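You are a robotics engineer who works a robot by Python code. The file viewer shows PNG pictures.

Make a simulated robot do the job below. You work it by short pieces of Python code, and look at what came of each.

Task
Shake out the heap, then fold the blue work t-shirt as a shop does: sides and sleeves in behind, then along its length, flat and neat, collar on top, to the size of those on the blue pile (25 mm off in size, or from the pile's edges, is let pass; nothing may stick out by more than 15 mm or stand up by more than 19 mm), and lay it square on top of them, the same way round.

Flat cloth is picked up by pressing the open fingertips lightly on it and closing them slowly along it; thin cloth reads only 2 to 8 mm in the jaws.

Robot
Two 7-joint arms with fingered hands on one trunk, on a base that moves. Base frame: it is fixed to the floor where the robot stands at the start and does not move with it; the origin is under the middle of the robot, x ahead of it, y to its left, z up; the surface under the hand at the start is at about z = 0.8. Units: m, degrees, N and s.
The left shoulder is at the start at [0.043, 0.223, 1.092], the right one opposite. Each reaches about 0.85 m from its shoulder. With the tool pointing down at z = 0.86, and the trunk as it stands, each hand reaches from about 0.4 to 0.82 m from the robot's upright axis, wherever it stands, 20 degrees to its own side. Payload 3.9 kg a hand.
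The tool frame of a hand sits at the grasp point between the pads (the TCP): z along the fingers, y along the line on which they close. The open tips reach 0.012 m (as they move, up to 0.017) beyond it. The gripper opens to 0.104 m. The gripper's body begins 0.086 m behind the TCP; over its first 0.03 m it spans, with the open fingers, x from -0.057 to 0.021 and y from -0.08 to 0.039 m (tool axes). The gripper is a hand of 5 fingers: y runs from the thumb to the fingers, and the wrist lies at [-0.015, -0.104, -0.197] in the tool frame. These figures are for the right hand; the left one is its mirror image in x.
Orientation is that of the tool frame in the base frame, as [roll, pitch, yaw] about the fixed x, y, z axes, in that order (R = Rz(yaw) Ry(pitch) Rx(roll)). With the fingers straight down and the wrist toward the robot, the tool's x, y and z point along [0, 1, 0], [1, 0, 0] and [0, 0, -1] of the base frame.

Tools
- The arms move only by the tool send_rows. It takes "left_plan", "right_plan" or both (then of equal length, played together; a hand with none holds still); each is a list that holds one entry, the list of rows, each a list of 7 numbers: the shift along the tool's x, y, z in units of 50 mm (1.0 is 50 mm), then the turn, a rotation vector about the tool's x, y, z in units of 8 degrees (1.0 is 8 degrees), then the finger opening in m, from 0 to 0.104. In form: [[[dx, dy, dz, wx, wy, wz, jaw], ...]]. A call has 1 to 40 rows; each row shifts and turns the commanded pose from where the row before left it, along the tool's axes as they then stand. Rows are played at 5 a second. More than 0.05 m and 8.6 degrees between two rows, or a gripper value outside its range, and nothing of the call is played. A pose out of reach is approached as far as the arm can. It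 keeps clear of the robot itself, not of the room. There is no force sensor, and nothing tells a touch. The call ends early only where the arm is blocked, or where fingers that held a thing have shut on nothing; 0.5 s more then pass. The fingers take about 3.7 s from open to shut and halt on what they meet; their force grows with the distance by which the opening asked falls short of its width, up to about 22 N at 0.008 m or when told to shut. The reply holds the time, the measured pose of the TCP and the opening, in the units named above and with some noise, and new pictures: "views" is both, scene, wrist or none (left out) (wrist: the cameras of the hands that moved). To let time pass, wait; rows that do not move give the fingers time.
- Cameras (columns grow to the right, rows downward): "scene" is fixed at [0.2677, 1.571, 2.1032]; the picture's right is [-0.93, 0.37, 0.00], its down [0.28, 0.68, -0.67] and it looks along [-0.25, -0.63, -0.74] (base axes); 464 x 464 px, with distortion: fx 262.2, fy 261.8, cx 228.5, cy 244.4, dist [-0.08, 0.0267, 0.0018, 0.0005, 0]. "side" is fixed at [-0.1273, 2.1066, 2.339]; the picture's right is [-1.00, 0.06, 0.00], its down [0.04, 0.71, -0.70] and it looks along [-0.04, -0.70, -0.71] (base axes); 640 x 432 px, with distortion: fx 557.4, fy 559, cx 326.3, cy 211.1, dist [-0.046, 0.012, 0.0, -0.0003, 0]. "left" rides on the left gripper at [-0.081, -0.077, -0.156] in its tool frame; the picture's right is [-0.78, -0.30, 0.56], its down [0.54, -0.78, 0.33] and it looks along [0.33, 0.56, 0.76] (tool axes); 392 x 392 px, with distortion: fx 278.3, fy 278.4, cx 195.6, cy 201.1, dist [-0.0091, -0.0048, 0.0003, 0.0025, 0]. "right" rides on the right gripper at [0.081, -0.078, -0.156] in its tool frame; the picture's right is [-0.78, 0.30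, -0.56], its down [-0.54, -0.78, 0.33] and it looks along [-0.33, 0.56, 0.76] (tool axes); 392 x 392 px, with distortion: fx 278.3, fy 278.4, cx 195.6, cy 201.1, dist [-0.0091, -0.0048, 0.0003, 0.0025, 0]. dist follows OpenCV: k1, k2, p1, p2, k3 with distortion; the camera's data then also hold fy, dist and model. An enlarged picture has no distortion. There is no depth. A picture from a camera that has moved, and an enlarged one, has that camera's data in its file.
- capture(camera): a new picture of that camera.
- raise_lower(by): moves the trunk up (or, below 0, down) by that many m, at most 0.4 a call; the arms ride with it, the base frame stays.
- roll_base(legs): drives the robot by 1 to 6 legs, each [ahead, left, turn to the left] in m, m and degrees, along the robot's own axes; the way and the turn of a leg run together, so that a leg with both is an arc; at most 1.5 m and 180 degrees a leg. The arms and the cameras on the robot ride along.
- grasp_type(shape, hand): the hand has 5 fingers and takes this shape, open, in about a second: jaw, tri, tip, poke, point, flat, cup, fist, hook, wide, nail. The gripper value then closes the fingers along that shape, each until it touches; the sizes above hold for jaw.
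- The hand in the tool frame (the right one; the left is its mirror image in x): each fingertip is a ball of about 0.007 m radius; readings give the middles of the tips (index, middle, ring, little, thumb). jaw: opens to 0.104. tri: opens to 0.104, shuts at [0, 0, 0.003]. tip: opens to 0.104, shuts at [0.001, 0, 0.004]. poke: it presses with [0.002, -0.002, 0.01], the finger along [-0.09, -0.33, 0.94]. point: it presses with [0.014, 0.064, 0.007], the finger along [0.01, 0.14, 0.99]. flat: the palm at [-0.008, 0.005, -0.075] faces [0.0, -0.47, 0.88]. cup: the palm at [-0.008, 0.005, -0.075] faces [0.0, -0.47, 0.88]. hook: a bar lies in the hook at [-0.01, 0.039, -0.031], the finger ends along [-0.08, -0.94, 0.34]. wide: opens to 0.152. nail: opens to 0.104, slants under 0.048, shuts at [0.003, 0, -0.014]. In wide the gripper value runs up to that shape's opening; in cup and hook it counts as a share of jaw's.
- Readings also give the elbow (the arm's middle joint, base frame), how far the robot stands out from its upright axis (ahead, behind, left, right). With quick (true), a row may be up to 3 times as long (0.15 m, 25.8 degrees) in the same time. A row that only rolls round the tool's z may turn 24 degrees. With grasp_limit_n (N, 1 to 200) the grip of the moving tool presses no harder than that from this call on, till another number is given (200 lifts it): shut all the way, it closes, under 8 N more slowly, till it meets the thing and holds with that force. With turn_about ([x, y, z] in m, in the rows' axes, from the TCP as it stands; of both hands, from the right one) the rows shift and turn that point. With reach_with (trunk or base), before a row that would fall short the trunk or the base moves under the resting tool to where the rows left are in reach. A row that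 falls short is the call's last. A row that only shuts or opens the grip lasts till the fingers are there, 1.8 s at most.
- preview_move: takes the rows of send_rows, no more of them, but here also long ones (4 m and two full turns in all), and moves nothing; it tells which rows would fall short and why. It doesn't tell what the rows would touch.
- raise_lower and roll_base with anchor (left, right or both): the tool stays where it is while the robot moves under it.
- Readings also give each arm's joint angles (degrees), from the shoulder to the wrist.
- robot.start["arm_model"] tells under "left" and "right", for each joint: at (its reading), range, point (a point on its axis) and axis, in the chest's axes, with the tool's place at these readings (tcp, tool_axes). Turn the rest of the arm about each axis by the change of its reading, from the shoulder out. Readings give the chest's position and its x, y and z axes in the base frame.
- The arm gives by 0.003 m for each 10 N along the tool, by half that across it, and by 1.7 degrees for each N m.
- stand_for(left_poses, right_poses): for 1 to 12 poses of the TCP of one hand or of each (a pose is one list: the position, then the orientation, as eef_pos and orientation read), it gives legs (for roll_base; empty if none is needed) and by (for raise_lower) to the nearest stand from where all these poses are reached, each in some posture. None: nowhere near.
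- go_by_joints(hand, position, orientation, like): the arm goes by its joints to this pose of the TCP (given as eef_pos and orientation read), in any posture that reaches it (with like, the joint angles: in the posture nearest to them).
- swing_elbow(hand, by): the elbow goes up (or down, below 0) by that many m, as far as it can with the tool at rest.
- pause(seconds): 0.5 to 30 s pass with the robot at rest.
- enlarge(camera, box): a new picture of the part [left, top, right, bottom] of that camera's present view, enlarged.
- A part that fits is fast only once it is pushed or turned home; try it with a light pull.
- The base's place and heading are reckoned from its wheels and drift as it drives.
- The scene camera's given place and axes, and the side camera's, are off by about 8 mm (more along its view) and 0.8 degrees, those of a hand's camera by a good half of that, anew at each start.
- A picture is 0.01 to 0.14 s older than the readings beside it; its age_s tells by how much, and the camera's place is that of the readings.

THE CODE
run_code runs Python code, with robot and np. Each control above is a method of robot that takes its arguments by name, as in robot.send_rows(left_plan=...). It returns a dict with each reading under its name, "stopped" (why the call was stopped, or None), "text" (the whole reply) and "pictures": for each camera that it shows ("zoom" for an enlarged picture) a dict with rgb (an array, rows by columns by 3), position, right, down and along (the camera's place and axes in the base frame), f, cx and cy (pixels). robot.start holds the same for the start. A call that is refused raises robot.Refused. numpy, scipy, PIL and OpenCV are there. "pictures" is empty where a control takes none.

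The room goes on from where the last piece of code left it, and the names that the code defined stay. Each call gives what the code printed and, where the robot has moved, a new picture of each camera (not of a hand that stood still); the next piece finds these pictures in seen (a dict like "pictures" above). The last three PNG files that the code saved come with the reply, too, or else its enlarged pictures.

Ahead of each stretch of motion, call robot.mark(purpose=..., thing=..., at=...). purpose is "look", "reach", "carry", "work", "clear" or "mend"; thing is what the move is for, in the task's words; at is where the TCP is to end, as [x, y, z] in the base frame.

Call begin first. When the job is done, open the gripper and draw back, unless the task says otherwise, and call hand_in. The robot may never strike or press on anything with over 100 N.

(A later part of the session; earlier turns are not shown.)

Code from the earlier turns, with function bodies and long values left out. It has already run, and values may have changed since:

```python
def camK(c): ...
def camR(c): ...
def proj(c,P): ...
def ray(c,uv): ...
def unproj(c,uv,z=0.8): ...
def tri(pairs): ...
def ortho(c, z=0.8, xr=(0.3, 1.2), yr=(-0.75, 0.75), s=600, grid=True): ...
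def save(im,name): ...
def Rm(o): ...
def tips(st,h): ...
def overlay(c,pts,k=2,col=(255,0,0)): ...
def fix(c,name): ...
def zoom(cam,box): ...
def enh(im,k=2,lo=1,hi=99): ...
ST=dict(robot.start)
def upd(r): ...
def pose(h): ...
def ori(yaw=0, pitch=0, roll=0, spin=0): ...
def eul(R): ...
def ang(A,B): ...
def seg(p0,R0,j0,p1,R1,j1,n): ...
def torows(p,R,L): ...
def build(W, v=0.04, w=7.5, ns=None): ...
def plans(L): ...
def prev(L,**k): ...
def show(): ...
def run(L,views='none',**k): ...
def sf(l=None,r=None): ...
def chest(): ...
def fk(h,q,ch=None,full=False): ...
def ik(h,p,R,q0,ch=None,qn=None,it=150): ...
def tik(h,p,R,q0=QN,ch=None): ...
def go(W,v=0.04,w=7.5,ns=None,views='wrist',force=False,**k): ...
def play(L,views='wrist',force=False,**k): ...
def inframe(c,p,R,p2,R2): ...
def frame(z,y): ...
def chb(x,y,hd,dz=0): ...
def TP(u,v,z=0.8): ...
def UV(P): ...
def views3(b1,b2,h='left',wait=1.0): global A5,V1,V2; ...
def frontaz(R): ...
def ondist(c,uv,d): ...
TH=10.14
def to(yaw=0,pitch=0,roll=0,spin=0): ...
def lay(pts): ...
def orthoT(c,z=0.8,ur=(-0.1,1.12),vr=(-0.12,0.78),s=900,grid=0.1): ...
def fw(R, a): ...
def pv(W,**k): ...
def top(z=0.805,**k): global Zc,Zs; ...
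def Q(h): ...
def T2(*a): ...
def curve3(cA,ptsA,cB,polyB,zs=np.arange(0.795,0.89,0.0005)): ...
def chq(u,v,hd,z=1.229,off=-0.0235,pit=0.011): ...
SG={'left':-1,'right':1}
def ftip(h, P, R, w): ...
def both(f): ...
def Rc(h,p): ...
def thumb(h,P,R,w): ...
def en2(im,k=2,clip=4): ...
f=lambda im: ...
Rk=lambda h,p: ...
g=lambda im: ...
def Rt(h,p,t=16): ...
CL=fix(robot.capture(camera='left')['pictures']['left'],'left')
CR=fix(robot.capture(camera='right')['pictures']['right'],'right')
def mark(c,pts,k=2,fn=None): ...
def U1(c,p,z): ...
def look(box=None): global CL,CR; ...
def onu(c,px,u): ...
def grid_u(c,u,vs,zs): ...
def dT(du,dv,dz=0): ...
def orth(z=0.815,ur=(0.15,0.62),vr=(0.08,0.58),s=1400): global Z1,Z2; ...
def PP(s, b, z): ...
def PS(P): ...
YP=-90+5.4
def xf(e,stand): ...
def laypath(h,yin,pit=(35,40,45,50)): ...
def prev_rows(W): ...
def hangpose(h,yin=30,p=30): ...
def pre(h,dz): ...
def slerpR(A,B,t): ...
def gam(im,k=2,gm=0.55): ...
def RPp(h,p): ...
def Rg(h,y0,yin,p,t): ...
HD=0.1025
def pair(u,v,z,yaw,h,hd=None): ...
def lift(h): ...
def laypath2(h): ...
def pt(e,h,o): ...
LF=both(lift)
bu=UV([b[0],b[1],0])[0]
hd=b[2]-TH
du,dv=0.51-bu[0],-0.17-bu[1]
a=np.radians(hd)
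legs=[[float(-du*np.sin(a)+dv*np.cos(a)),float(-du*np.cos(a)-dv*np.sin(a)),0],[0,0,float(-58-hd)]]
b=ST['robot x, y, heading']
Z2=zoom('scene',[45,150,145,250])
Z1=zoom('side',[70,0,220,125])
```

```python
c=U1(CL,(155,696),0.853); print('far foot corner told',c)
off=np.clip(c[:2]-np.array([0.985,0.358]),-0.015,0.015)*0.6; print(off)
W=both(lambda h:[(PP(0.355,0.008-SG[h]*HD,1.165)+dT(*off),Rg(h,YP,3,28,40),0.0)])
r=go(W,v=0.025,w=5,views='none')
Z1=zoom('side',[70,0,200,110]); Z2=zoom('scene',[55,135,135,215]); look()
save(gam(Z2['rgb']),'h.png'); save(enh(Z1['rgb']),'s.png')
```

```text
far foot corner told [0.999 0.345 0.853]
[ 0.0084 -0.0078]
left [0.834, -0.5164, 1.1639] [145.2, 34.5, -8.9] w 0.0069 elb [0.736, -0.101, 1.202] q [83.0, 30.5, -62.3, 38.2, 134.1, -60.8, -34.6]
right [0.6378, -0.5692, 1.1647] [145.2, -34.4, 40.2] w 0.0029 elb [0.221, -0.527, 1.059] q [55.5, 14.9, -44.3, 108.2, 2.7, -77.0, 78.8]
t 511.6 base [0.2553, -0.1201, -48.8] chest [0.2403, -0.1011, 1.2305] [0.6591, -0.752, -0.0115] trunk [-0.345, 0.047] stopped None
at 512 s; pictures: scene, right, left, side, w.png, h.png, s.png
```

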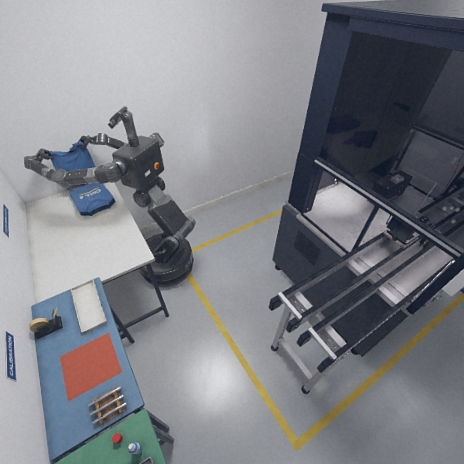

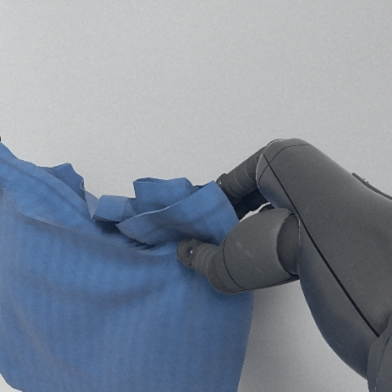

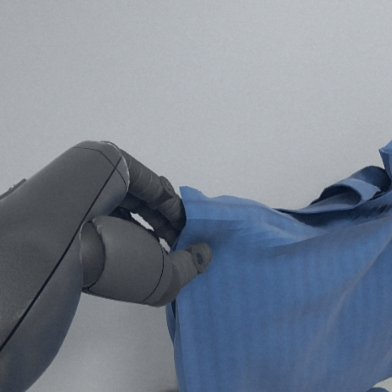

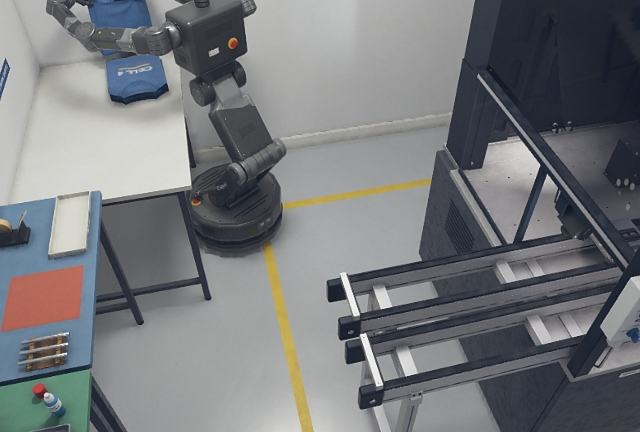

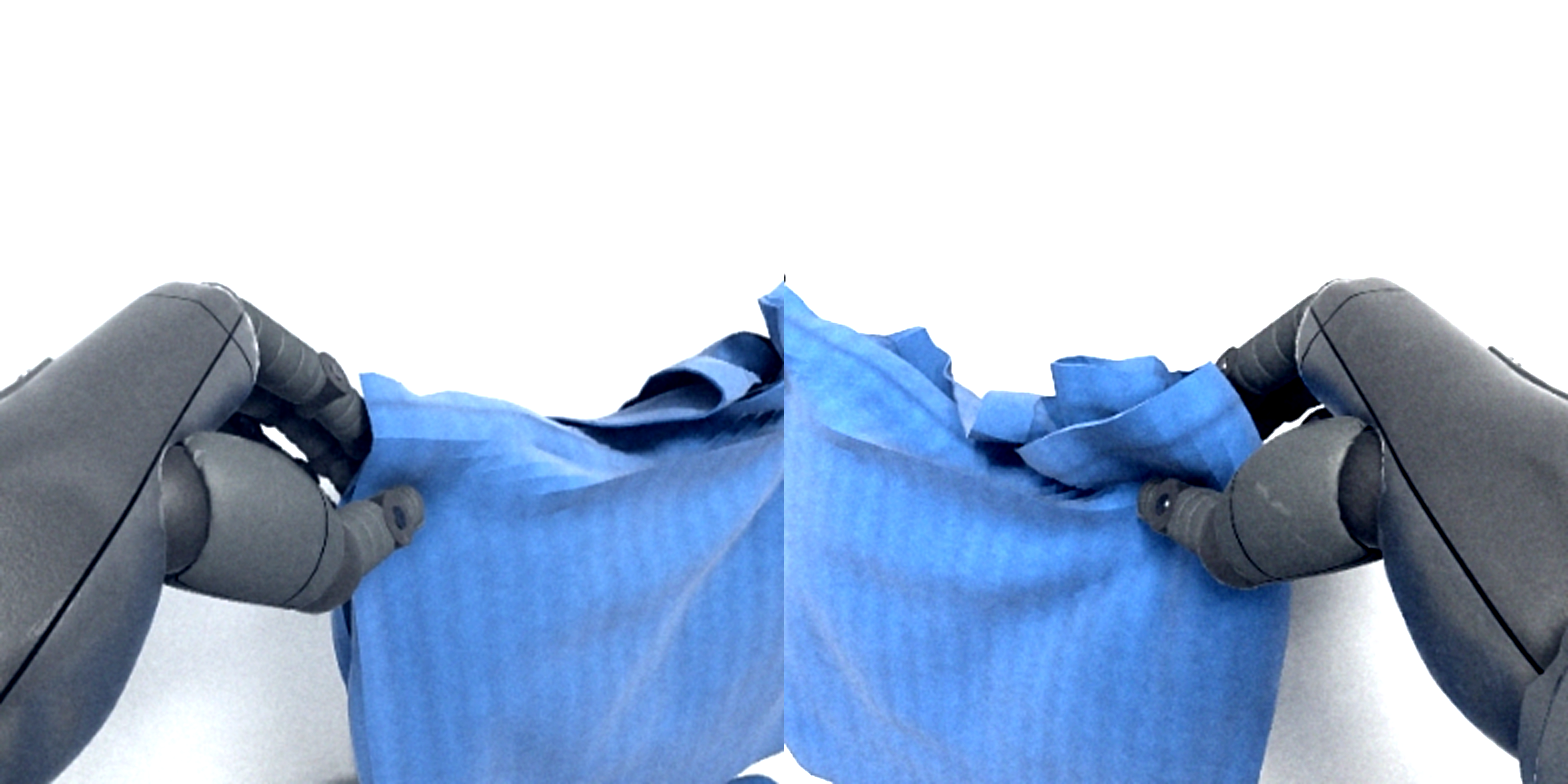

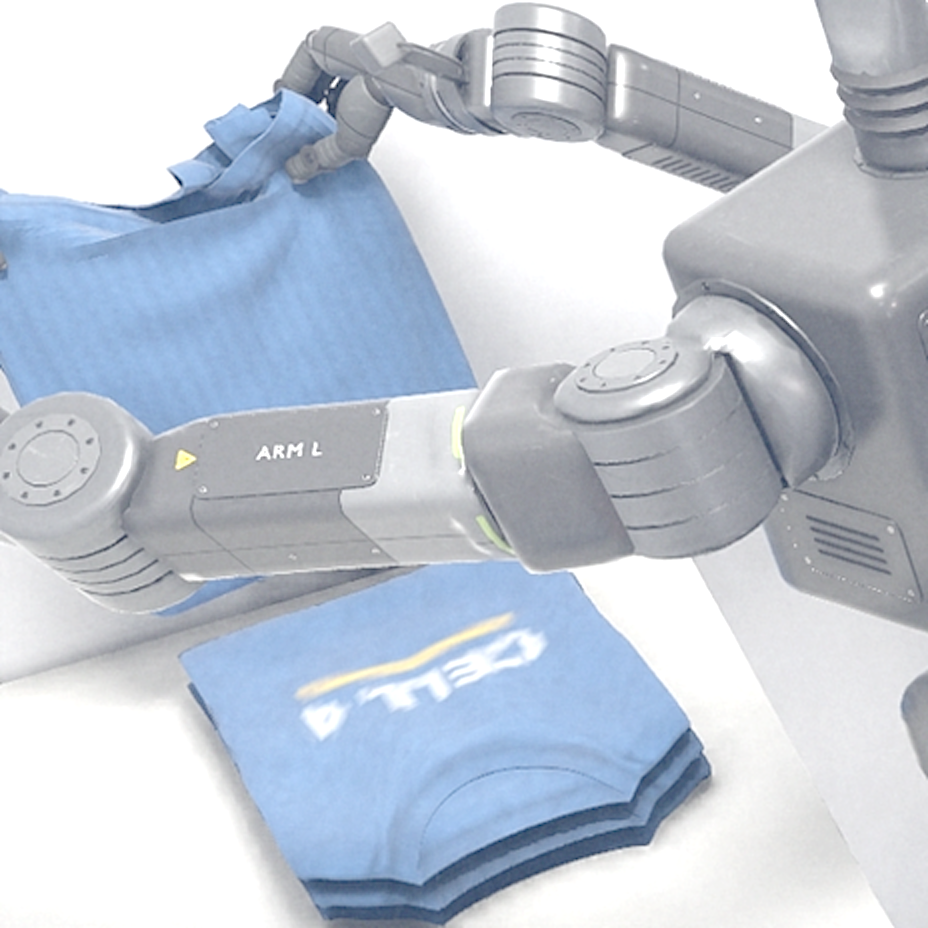

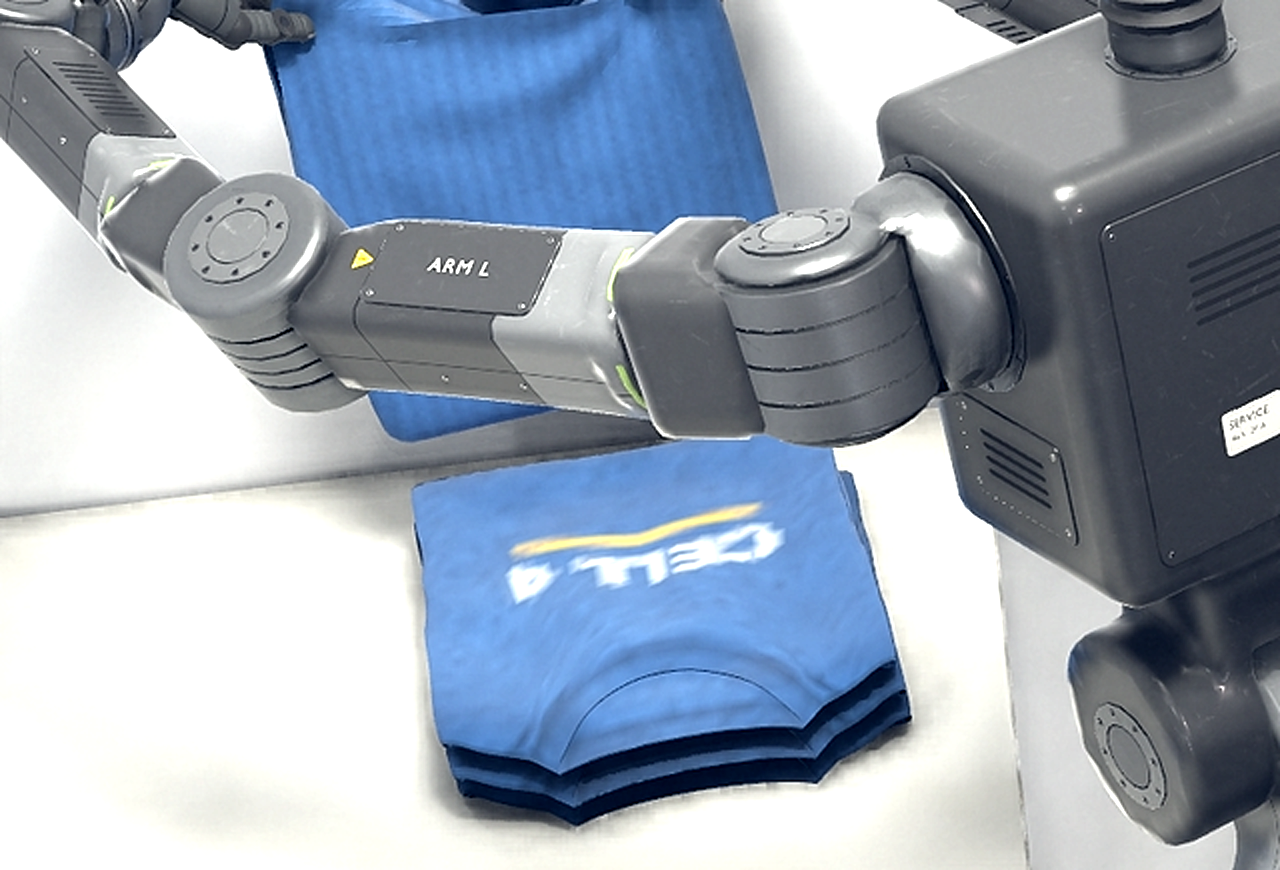

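```python
def ons(c,px,s):
    d=ray(c,np.array([px])/2)[0]; p=np.array(c['position']); a=PS(p)[0]; b=PS(p+d)[0]; t=(s-a[0])/(b[0]-a[0]); return (a+t*(b-a)).round(3)
def P1(c,px,z): return PS(unproj(c,np.array([px])/2,z))[0].round(3)
print('pile: far foot',P1(Z1,(413,487),0.853),P1(Z2,(180,655),0.853),'far sh',P1(Z1,(446,744),0.853),'near sh',P1(Z1,(893,660),0.853),'near edge',P1(Z1,(834,452),0.853),'col',P1(Z1,(562,773),0.853),P1(Z1,(806,729),0.853))
for s in(0.32,0.345): print(s,'hang L',ons(Z1,(378,415),s),ons(Z1,(402,441),s),ons(Z1,(298,170),s),'R',ons(Z1,(775,205),s),ons(Z2,(472,385),s),ons(Z2,(372,165),s),'foot',ons(Z1,(540,411),s),ons(Z2,(165,614),s))
tl=tips(ST,'left')[4]; tr=tips(ST,'right')[4]
print('thumbs told',PS(tl).round(3),PS(tr).round(3),'seen',ons(Z1,(303,28),PS(tl)[0,0]),ons(Z2,(298,168),PS(tr)[0,0]))
```

```text
pile: far foot [0.346 0.135 0.853] [0.348 0.134 0.853] far sh [0.029 0.134 0.853] near sh [ 0.034 -0.137  0.853] near edge [ 0.3   -0.133  0.853] col [-0.026  0.069  0.853] [-0.026 -0.076  0.853]
0.32 hang L [0.32  0.139 0.92 ] [0.32 0.13 0.9 ] [0.32  0.14  1.087] R [ 0.32  -0.133  1.018] [ 0.32  -0.125  0.995] [ 0.32  -0.122  1.164] foot [0.32  0.042 0.905] [0.32  0.129 0.903]
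0.345 hang L [0.345 0.142 0.907] [0.345 0.132 0.886] [0.345 0.142 1.075] R [ 0.345 -0.133  1.006] [ 0.345 -0.128  0.982] [ 0.345 -0.125  1.153] foot [0.345 0.044 0.892] [0.345 0.13  0.889]
thumbs told [[0.357 0.1   1.162]] [[ 0.355 -0.096  1.164]] seen [0.357 0.115 1.157] [ 0.355 -0.081  1.16 ]
at 512 s; pictures: none, as the robot has not moved
```

```python
pts=[(0.366,-0.003,1.128,(3,28,40)),(0.325,-0.003,1.118,(5,31,39)),(0.275,-0.002,1.094,(8,34,37)),(0.205,0.0,1.04,(13,39,33)),(0.140,0.001,0.972,(19,44,29)),(0.098,0.001,0.922,(23,47,26))]
W=both(lambda h:[(PP(s+(0.004 if h=='left' else -0.004)*min(1,(0.37-s)/0.2),b-SG[h]*0.1035,z),Rg(h,YP,*o),0.0) for s,b,z,o in pts])
robot.mark(purpose='carry',thing='folded blue work t-shirt',at=list(PP(0.078,-0.103,0.88)))
r=go(W,v=0.02,w=5,views='none')
Z1=zoom('side',[85,30,195,115]); Z2=zoom('scene',[55,160,135,240]); look()
save(gam(Z2['rgb']),'h.png'); save(enh(Z1['rgb']),'s.png')
```

```text
left [0.7658, -0.264, 0.923] [130.1, 17.7, -27.2] w 0.0067 elb [0.671, 0.116, 1.03] q [18.3, 49.7, -20.0, 69.8, 143.1, -72.4, -82.0]
right [0.5636, -0.3128, 0.923] [130.2, -17.7, 57.9] w 0.0029 elb [0.125, -0.407, 0.931] q [21.4, 14.8, -84.4, 113.2, -60.9, -71.4, 96.5]
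t 517.5 base [0.2553, -0.1201, -48.8] chest [0.2392, -0.0984, 1.231] [0.6591, -0.752, -0.0091] trunk [-0.345, 0.047] stopped None
at 518 s; pictures: scene, right, left, side, w.png, h.png, s.png
```

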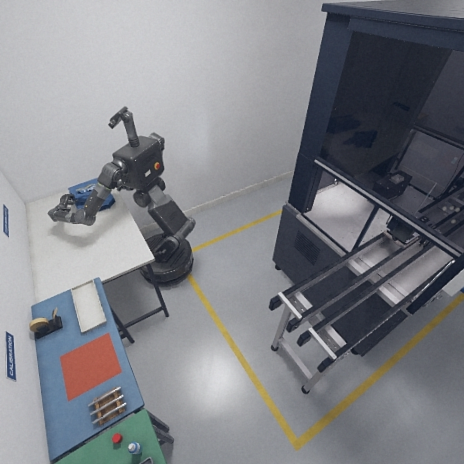

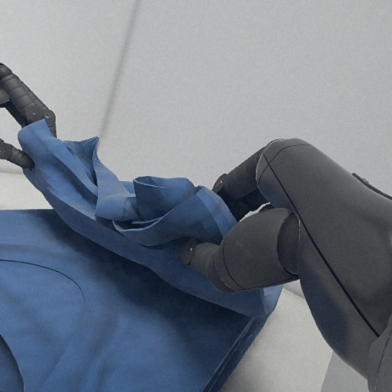

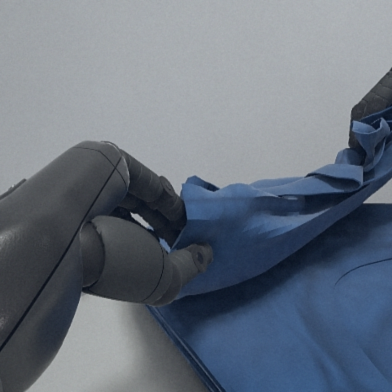

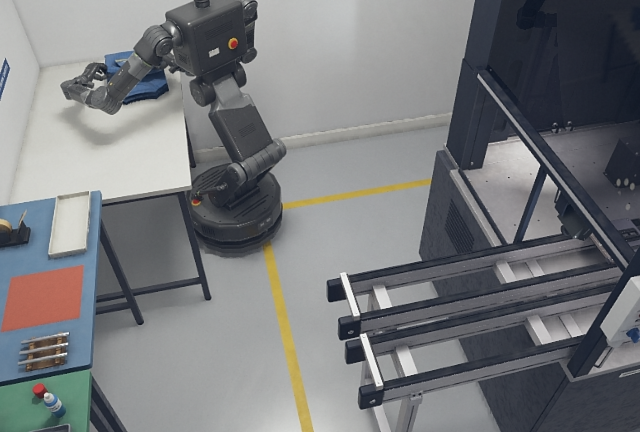

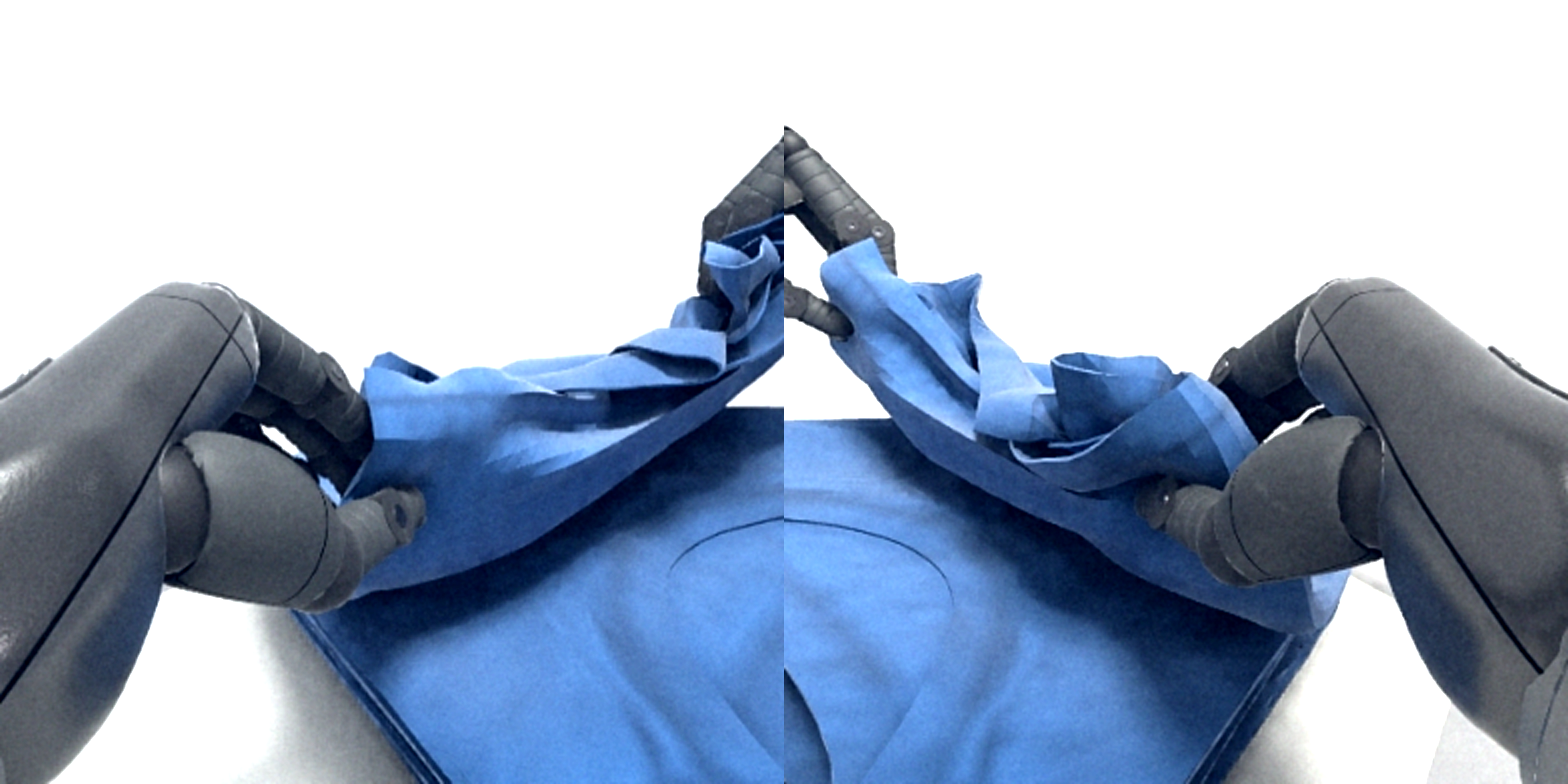

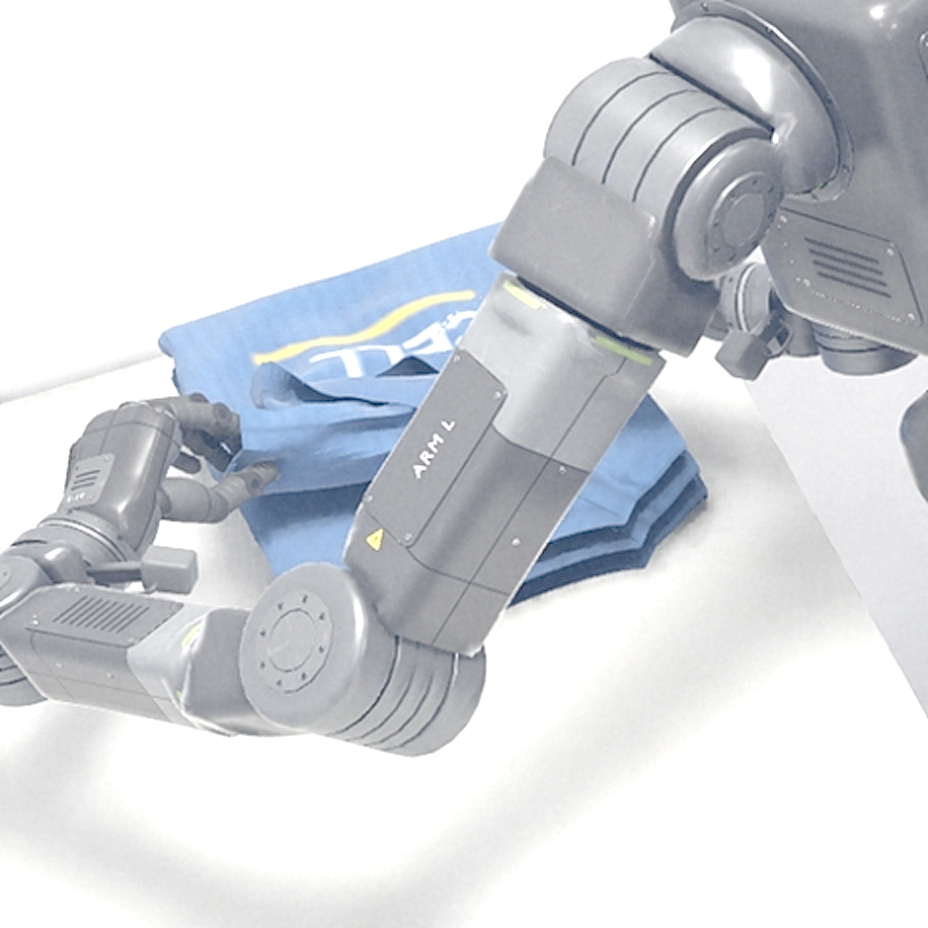

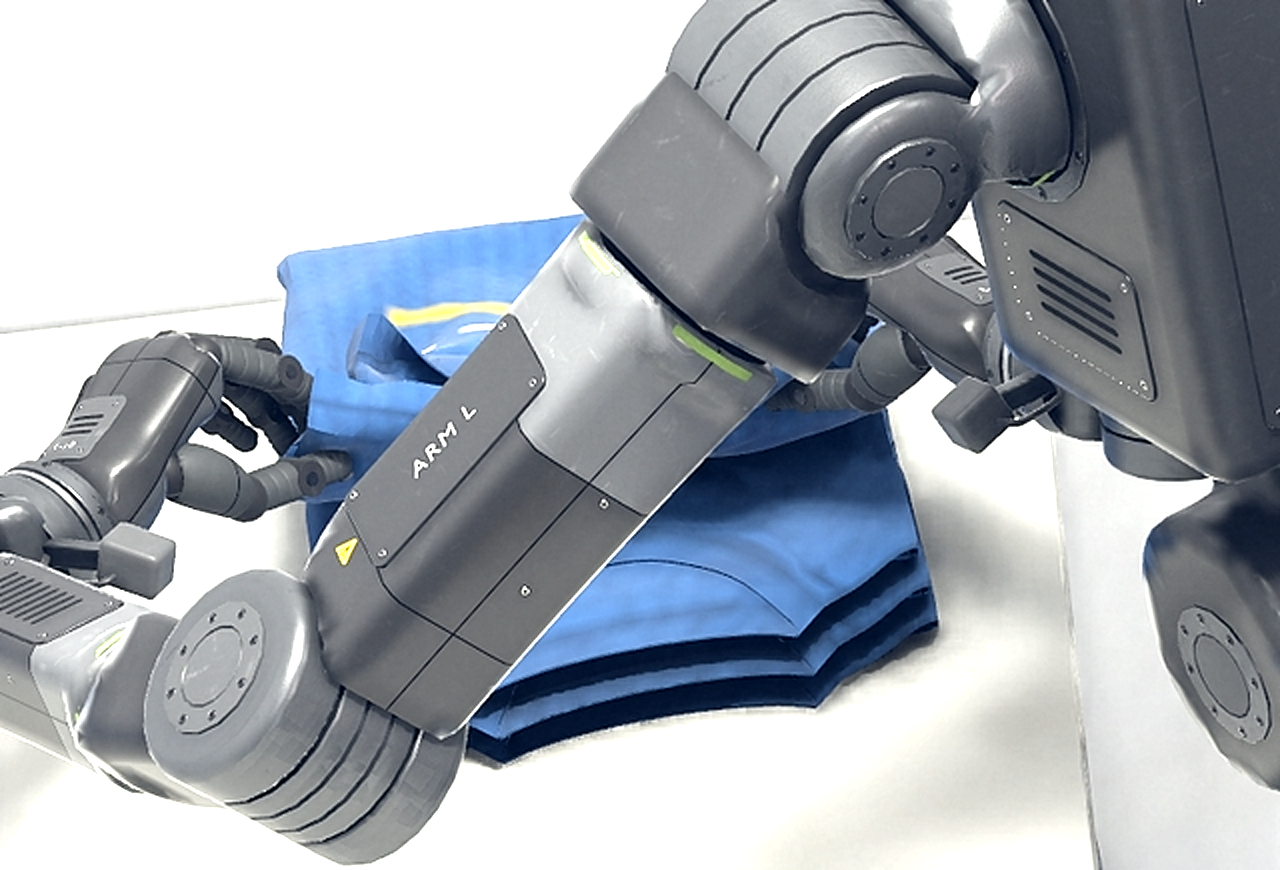

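```python
tl=tips(ST,'left')[4]; tr=tips(ST,'right')[4]
print('thumbs told',PS(tl).round(3),PS(tr).round(3),'seen',P1(Z1,(338,466),tl[2]),P1(Z2,(265,472),tl[2]),P1(Z1,(790,398),tr[2]))
print('pile edge told: L',P1(CL,(420,770),0.853),P1(CL,(320,630),0.853),P1(CR,(100,420),0.853),P1(CR,(10,421),0.853),' R',P1(CR,(410,770),0.853),P1(CR,(500,645),0.853),P1(CL,(775,408),0.853))
print('neckline told',P1(CL,(775,519),0.853),P1(CR,(10,519),0.853),'side',P1(Z1,(660,561),0.853))
for z in(0.875,0.885): print('foot',z,P1(Z1,(285,257),z),P1(Z1,(575,216),z),P1(Z2,(168,330),z),P1(Z2,(495,223),z))
print(PS(T2((Z1,(278,268)),(Z2,(160,345)))))
Z4=zoom('right',[0,90,262,352]); Z3=zoom('left',[130,90,392,352]); save(np.hstack([gam(Z3['rgb']),gam(Z4['rgb'])]),'g.png')
Z2=zoom('scene',[62,178,102,218]); save(enh(Z2['rgb']),'h.png')
```

```text
thumbs told [[0.095 0.102 0.92 ]] [[ 0.088 -0.1    0.92 ]] seen [0.081 0.11  0.92 ] [0.085 0.112 0.92 ] [ 0.074 -0.097  0.92 ]
pile edge told: L [0.078 0.134 0.853] [0.183 0.127 0.853] [0.168 0.139 0.853] [0.113 0.142 0.853]  R [ 0.083 -0.145  0.853] [ 0.183 -0.146  0.853] [ 0.129 -0.164  0.853]
neckline told [ 0.066 -0.04   0.853] [0.059 0.04  0.853] side [ 0.062 -0.02   0.853]
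foot 0.875 [0.372 0.13  0.875] [ 0.366 -0.013  0.875] [0.372 0.121 0.875] [ 0.367 -0.115  0.875]
foot 0.885 [0.353 0.128 0.885] [ 0.347 -0.014  0.885] [0.355 0.121 0.885] [ 0.35  -0.113  0.885]
[0.957 0.351 0.896] [array([0.2, 0.8]), array([-0. , -0.3])]
[[0.32053186 0.13053009 0.89610335]]
at 522 s; pictures: g.png, h.png
```

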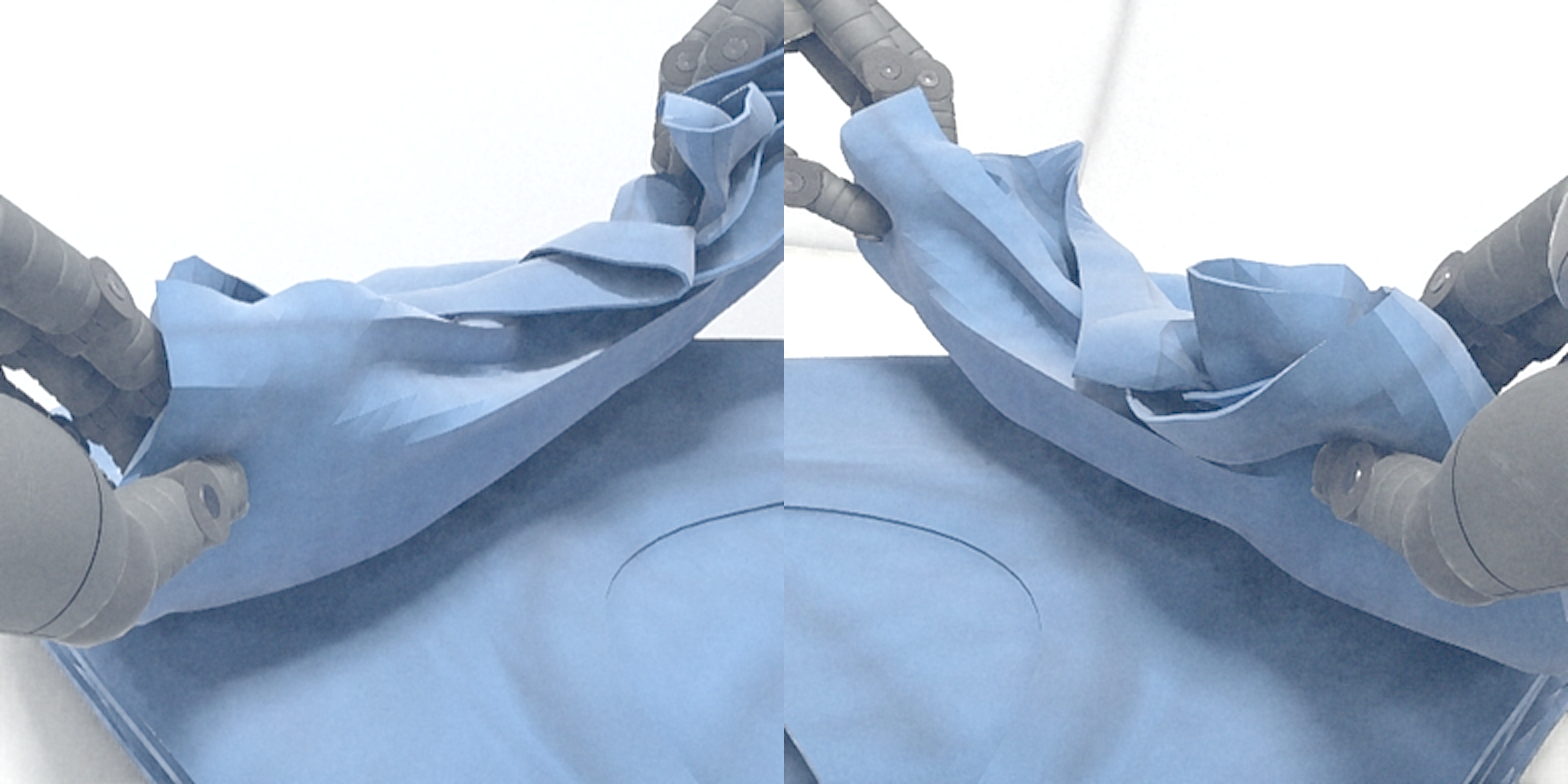

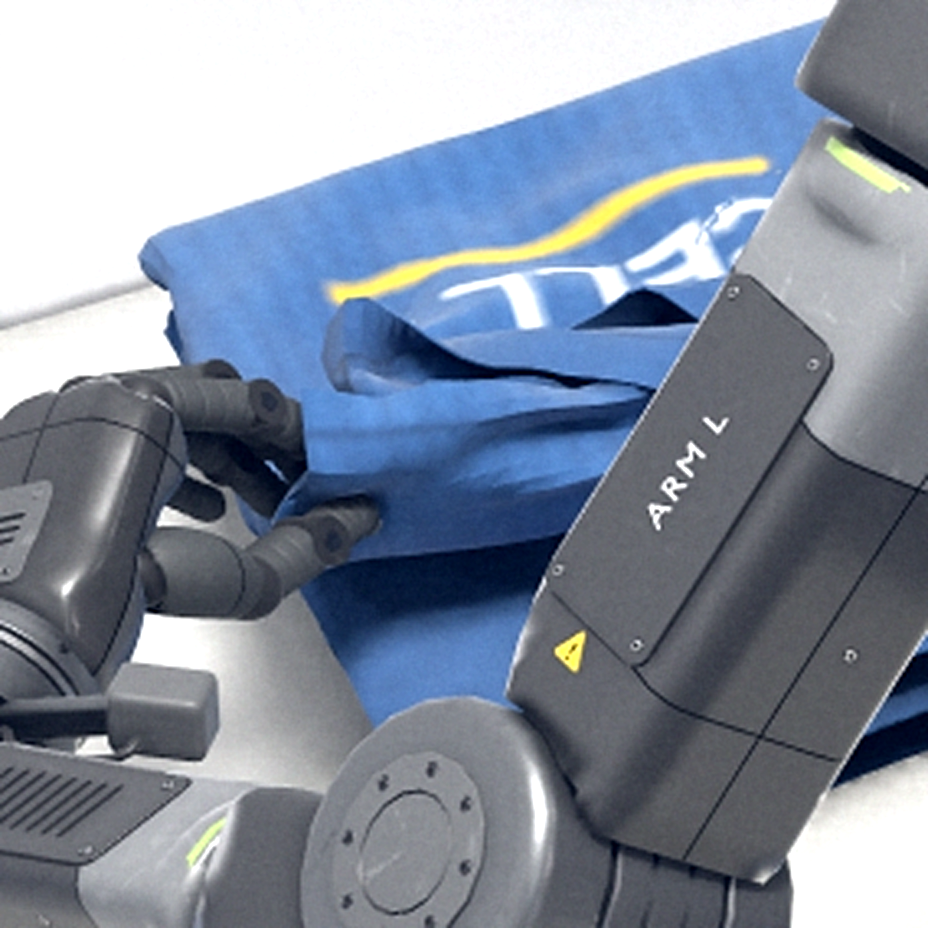

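```python
PE={'left':PP(0.084,0.106,0.882),'right':PP(0.076,-0.103,0.882)}
for o in [((42,57,16),(42,57,16)),((38,56,18),(35,56,20)),((33,54,20),(30,54,22))]:
    W={'left':[(PE['left'],Rg('left',YP,*o[0]),0.0)],'right':[(PE['right'],Rg('right',YP,*o[1]),0.0)]}
    t=robot.preview_move(**plans(build(W,0.01,4)))['text']
    print(o,[l[:200] for l in t.split('\n') if 'fingertips' not in l],[UV(pt(W[h][0],h,[-0.015,-0.104,-0.197])).round(3) for h in W])
    if 'fall short' not in t: break
robot.mark(purpose='carry',thing='folded blue work t-shirt',at=list(PE['right']))
r=go(W,v=0.01,w=4,views='none')
Z1=zoom('side',[85,30,195,115]); Z2=zoom('scene',[60,170,125,235]); look()
save(enh(Z2['rgb']),'h.png'); save(enh(Z1['rgb']),'s.png')
```

```text
((42, 57, 16), (42, 57, 16)) ['every row is in reach'] [array([[0.594, 0.485, 0.896]]), array([[ 0.642, -0.107,  0.896]])]
left [0.7628, -0.2465, 0.8821] [121.8, 8.5, -40.0] w 0.0067 elb [0.674, 0.05, 1.012] q [28.1, 39.9, -22.2, 43.8, 140.8, -98.0, -101.0]
right [0.5589, -0.2955, 0.882] [121.6, -8.3, 71.2] w 0.0027 elb [0.112, -0.433, 0.943] q [24.7, 19.6, -92.7, 104.6, -75.7, -62.0, 107.7]
t 526.0 base [0.2553, -0.1201, -48.8] chest [0.239, -0.0989, 1.2307] [0.6591, -0.752, -0.0094] trunk [-0.345, 0.047] stopped None
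at 526 s; pictures: scene, right, left, side, w.png, h.png, s.png
```

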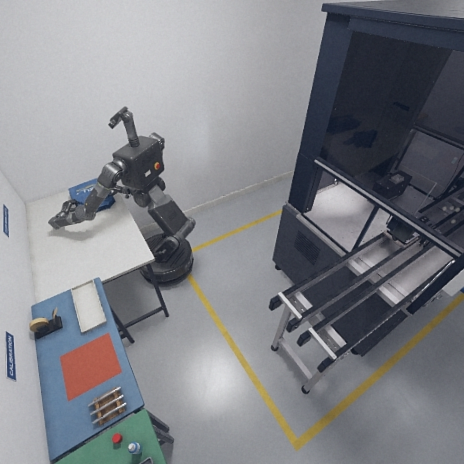

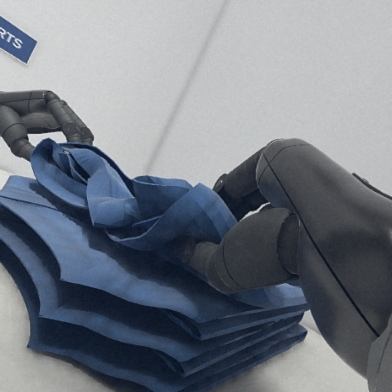

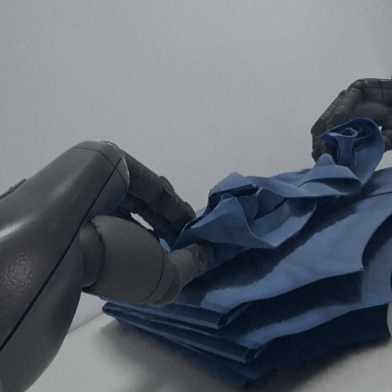

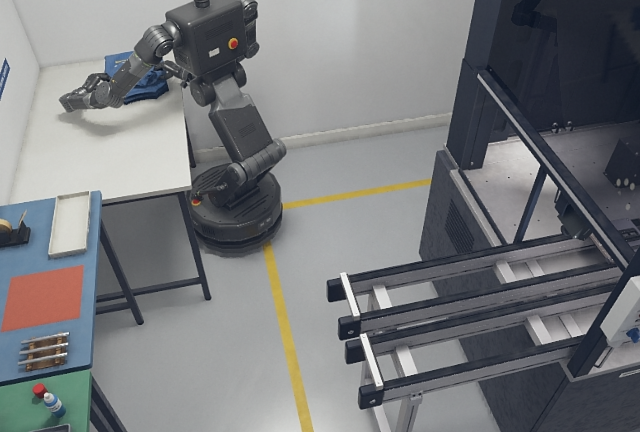

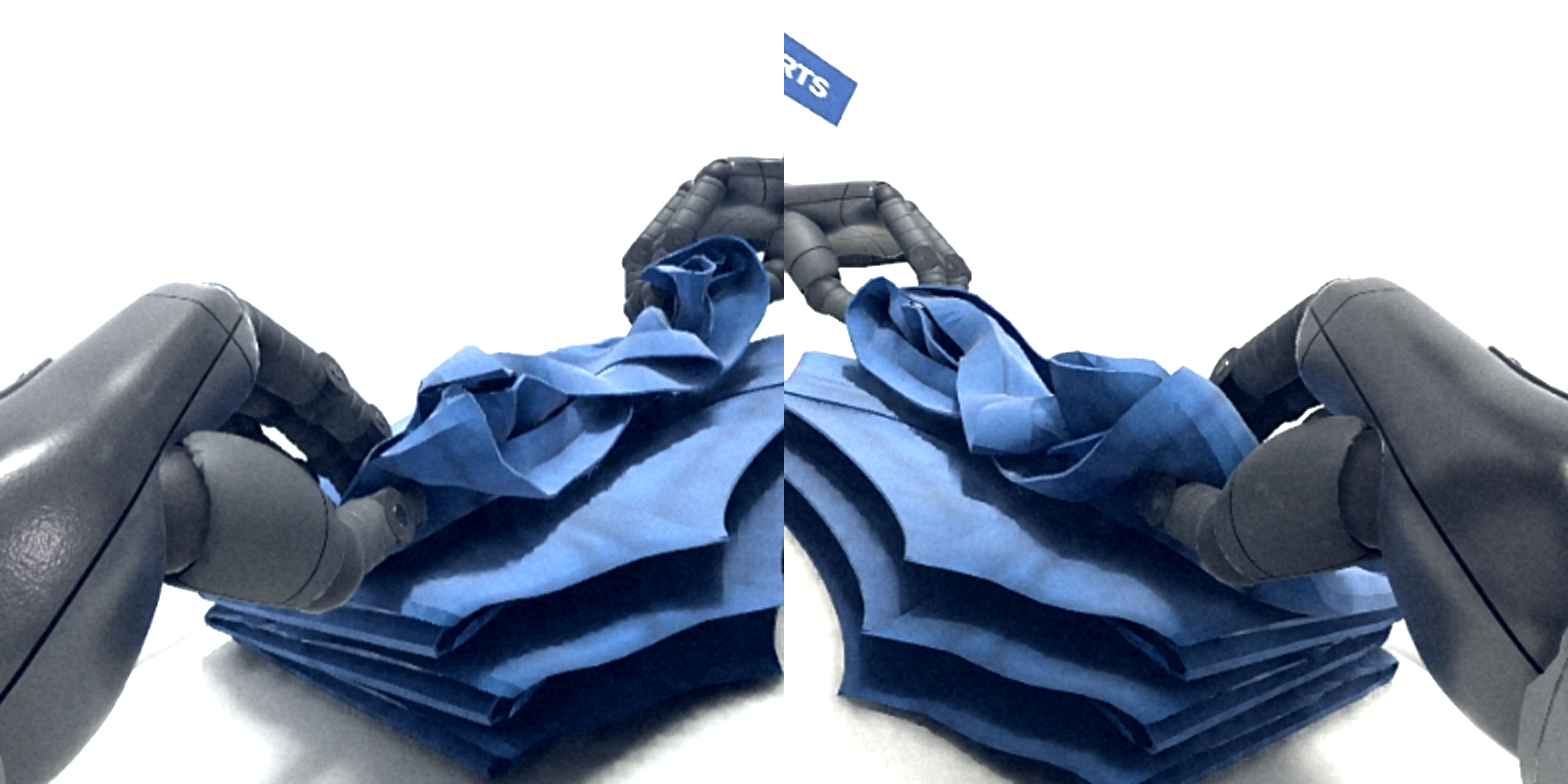

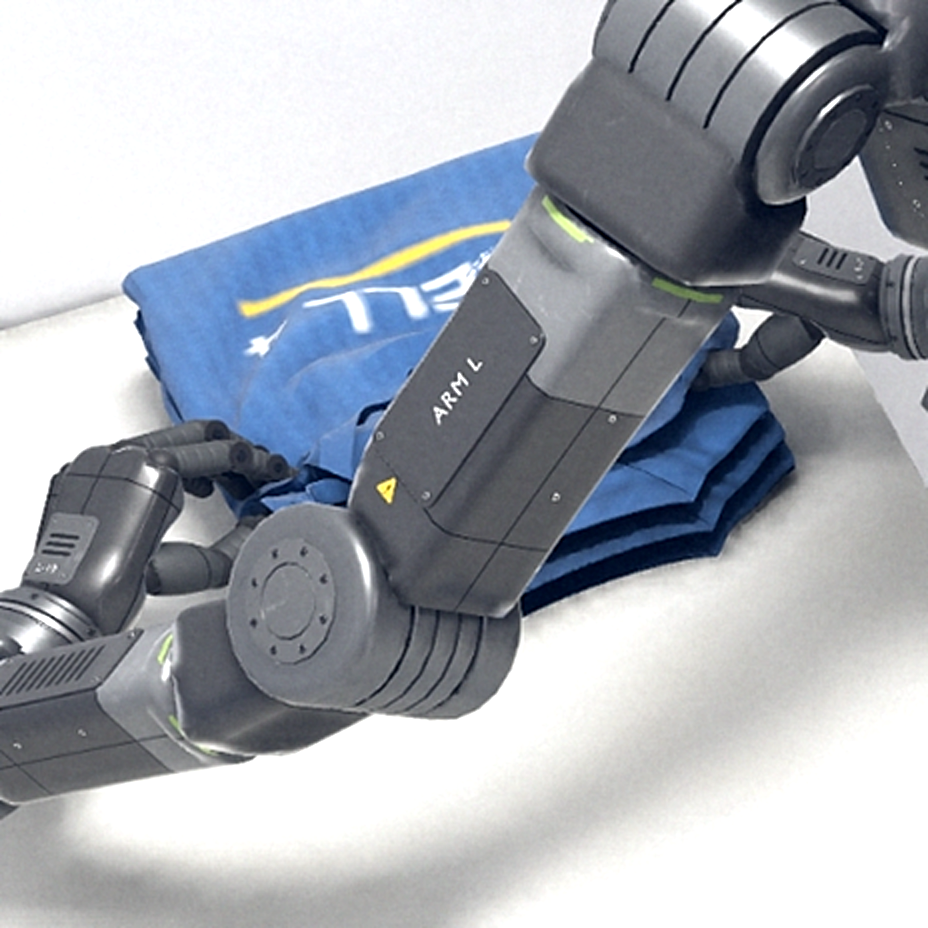

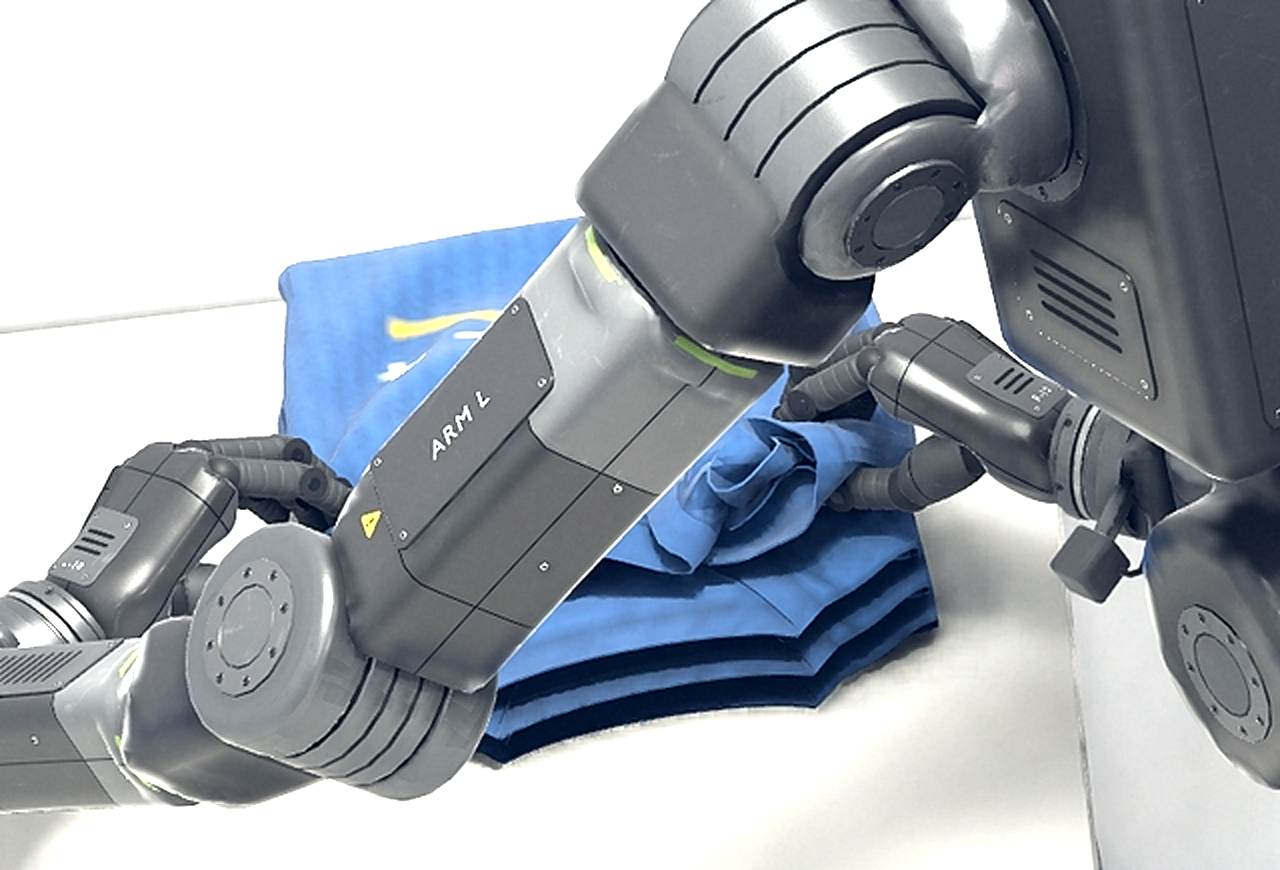

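```python
def dP(ds,db,dz=0): return PP(ds,db,dz)-PP(0,0,0)
h='right'; p,R=pose(h); t=p+R@np.array([0,-0.009,0.003]); print(PS(t))
R2=Rg(h,YP,42,50,10); R3=Rg(h,YP,45,25,0)
W={h:[thumb(h,t+[0,0,-0.003],R,0.016),thumb(h,t+dP(-0.002,-0.004,-0.005),R2,0.05),thumb(h,t+dP(-0.015,-0.07,-0.004),R2,0.06),thumb(h,t+dP(-0.015,-0.08,0.06),R3,0.06)]}
robot.mark(purpose='clear',thing='folded blue work t-shirt',at=list(W[h][-1][0]))
r=go(W,v=0.02,w=7,ns=[3,6,4,3],views='none')
Z1=zoom('side',[85,30,195,115]); Z2=zoom('scene',[60,170,125,235]); look()
save(enh(Z2['rgb']),'h.png'); save(enh(Z1['rgb']),'s.png')
```

```text
[[ 0.07370742 -0.10433101  0.87285926]]
left [0.7633, -0.2464, 0.8821] [121.9, 8.6, -39.9] w 0.0067 elb [0.674, 0.051, 1.012] q [28.0, 40.0, -22.2, 44.2, 140.8, -97.8, -100.8]
right [0.5054, -0.3167, 0.9521] [155.4, 0.0, 60.6] w 0.0577 elb [0.153, -0.435, 0.948] q [28.7, 14.2, -77.7, 133.7, -23.2, -94.3, 57.3]
t 530.1 base [0.2553, -0.1201, -48.8] chest [0.2399, -0.0985, 1.2301] [0.6591, -0.752, -0.0098] trunk [-0.345, 0.047] stopped None
at 530 s; pictures: scene, right, side, w.png, h.png, s.png
```

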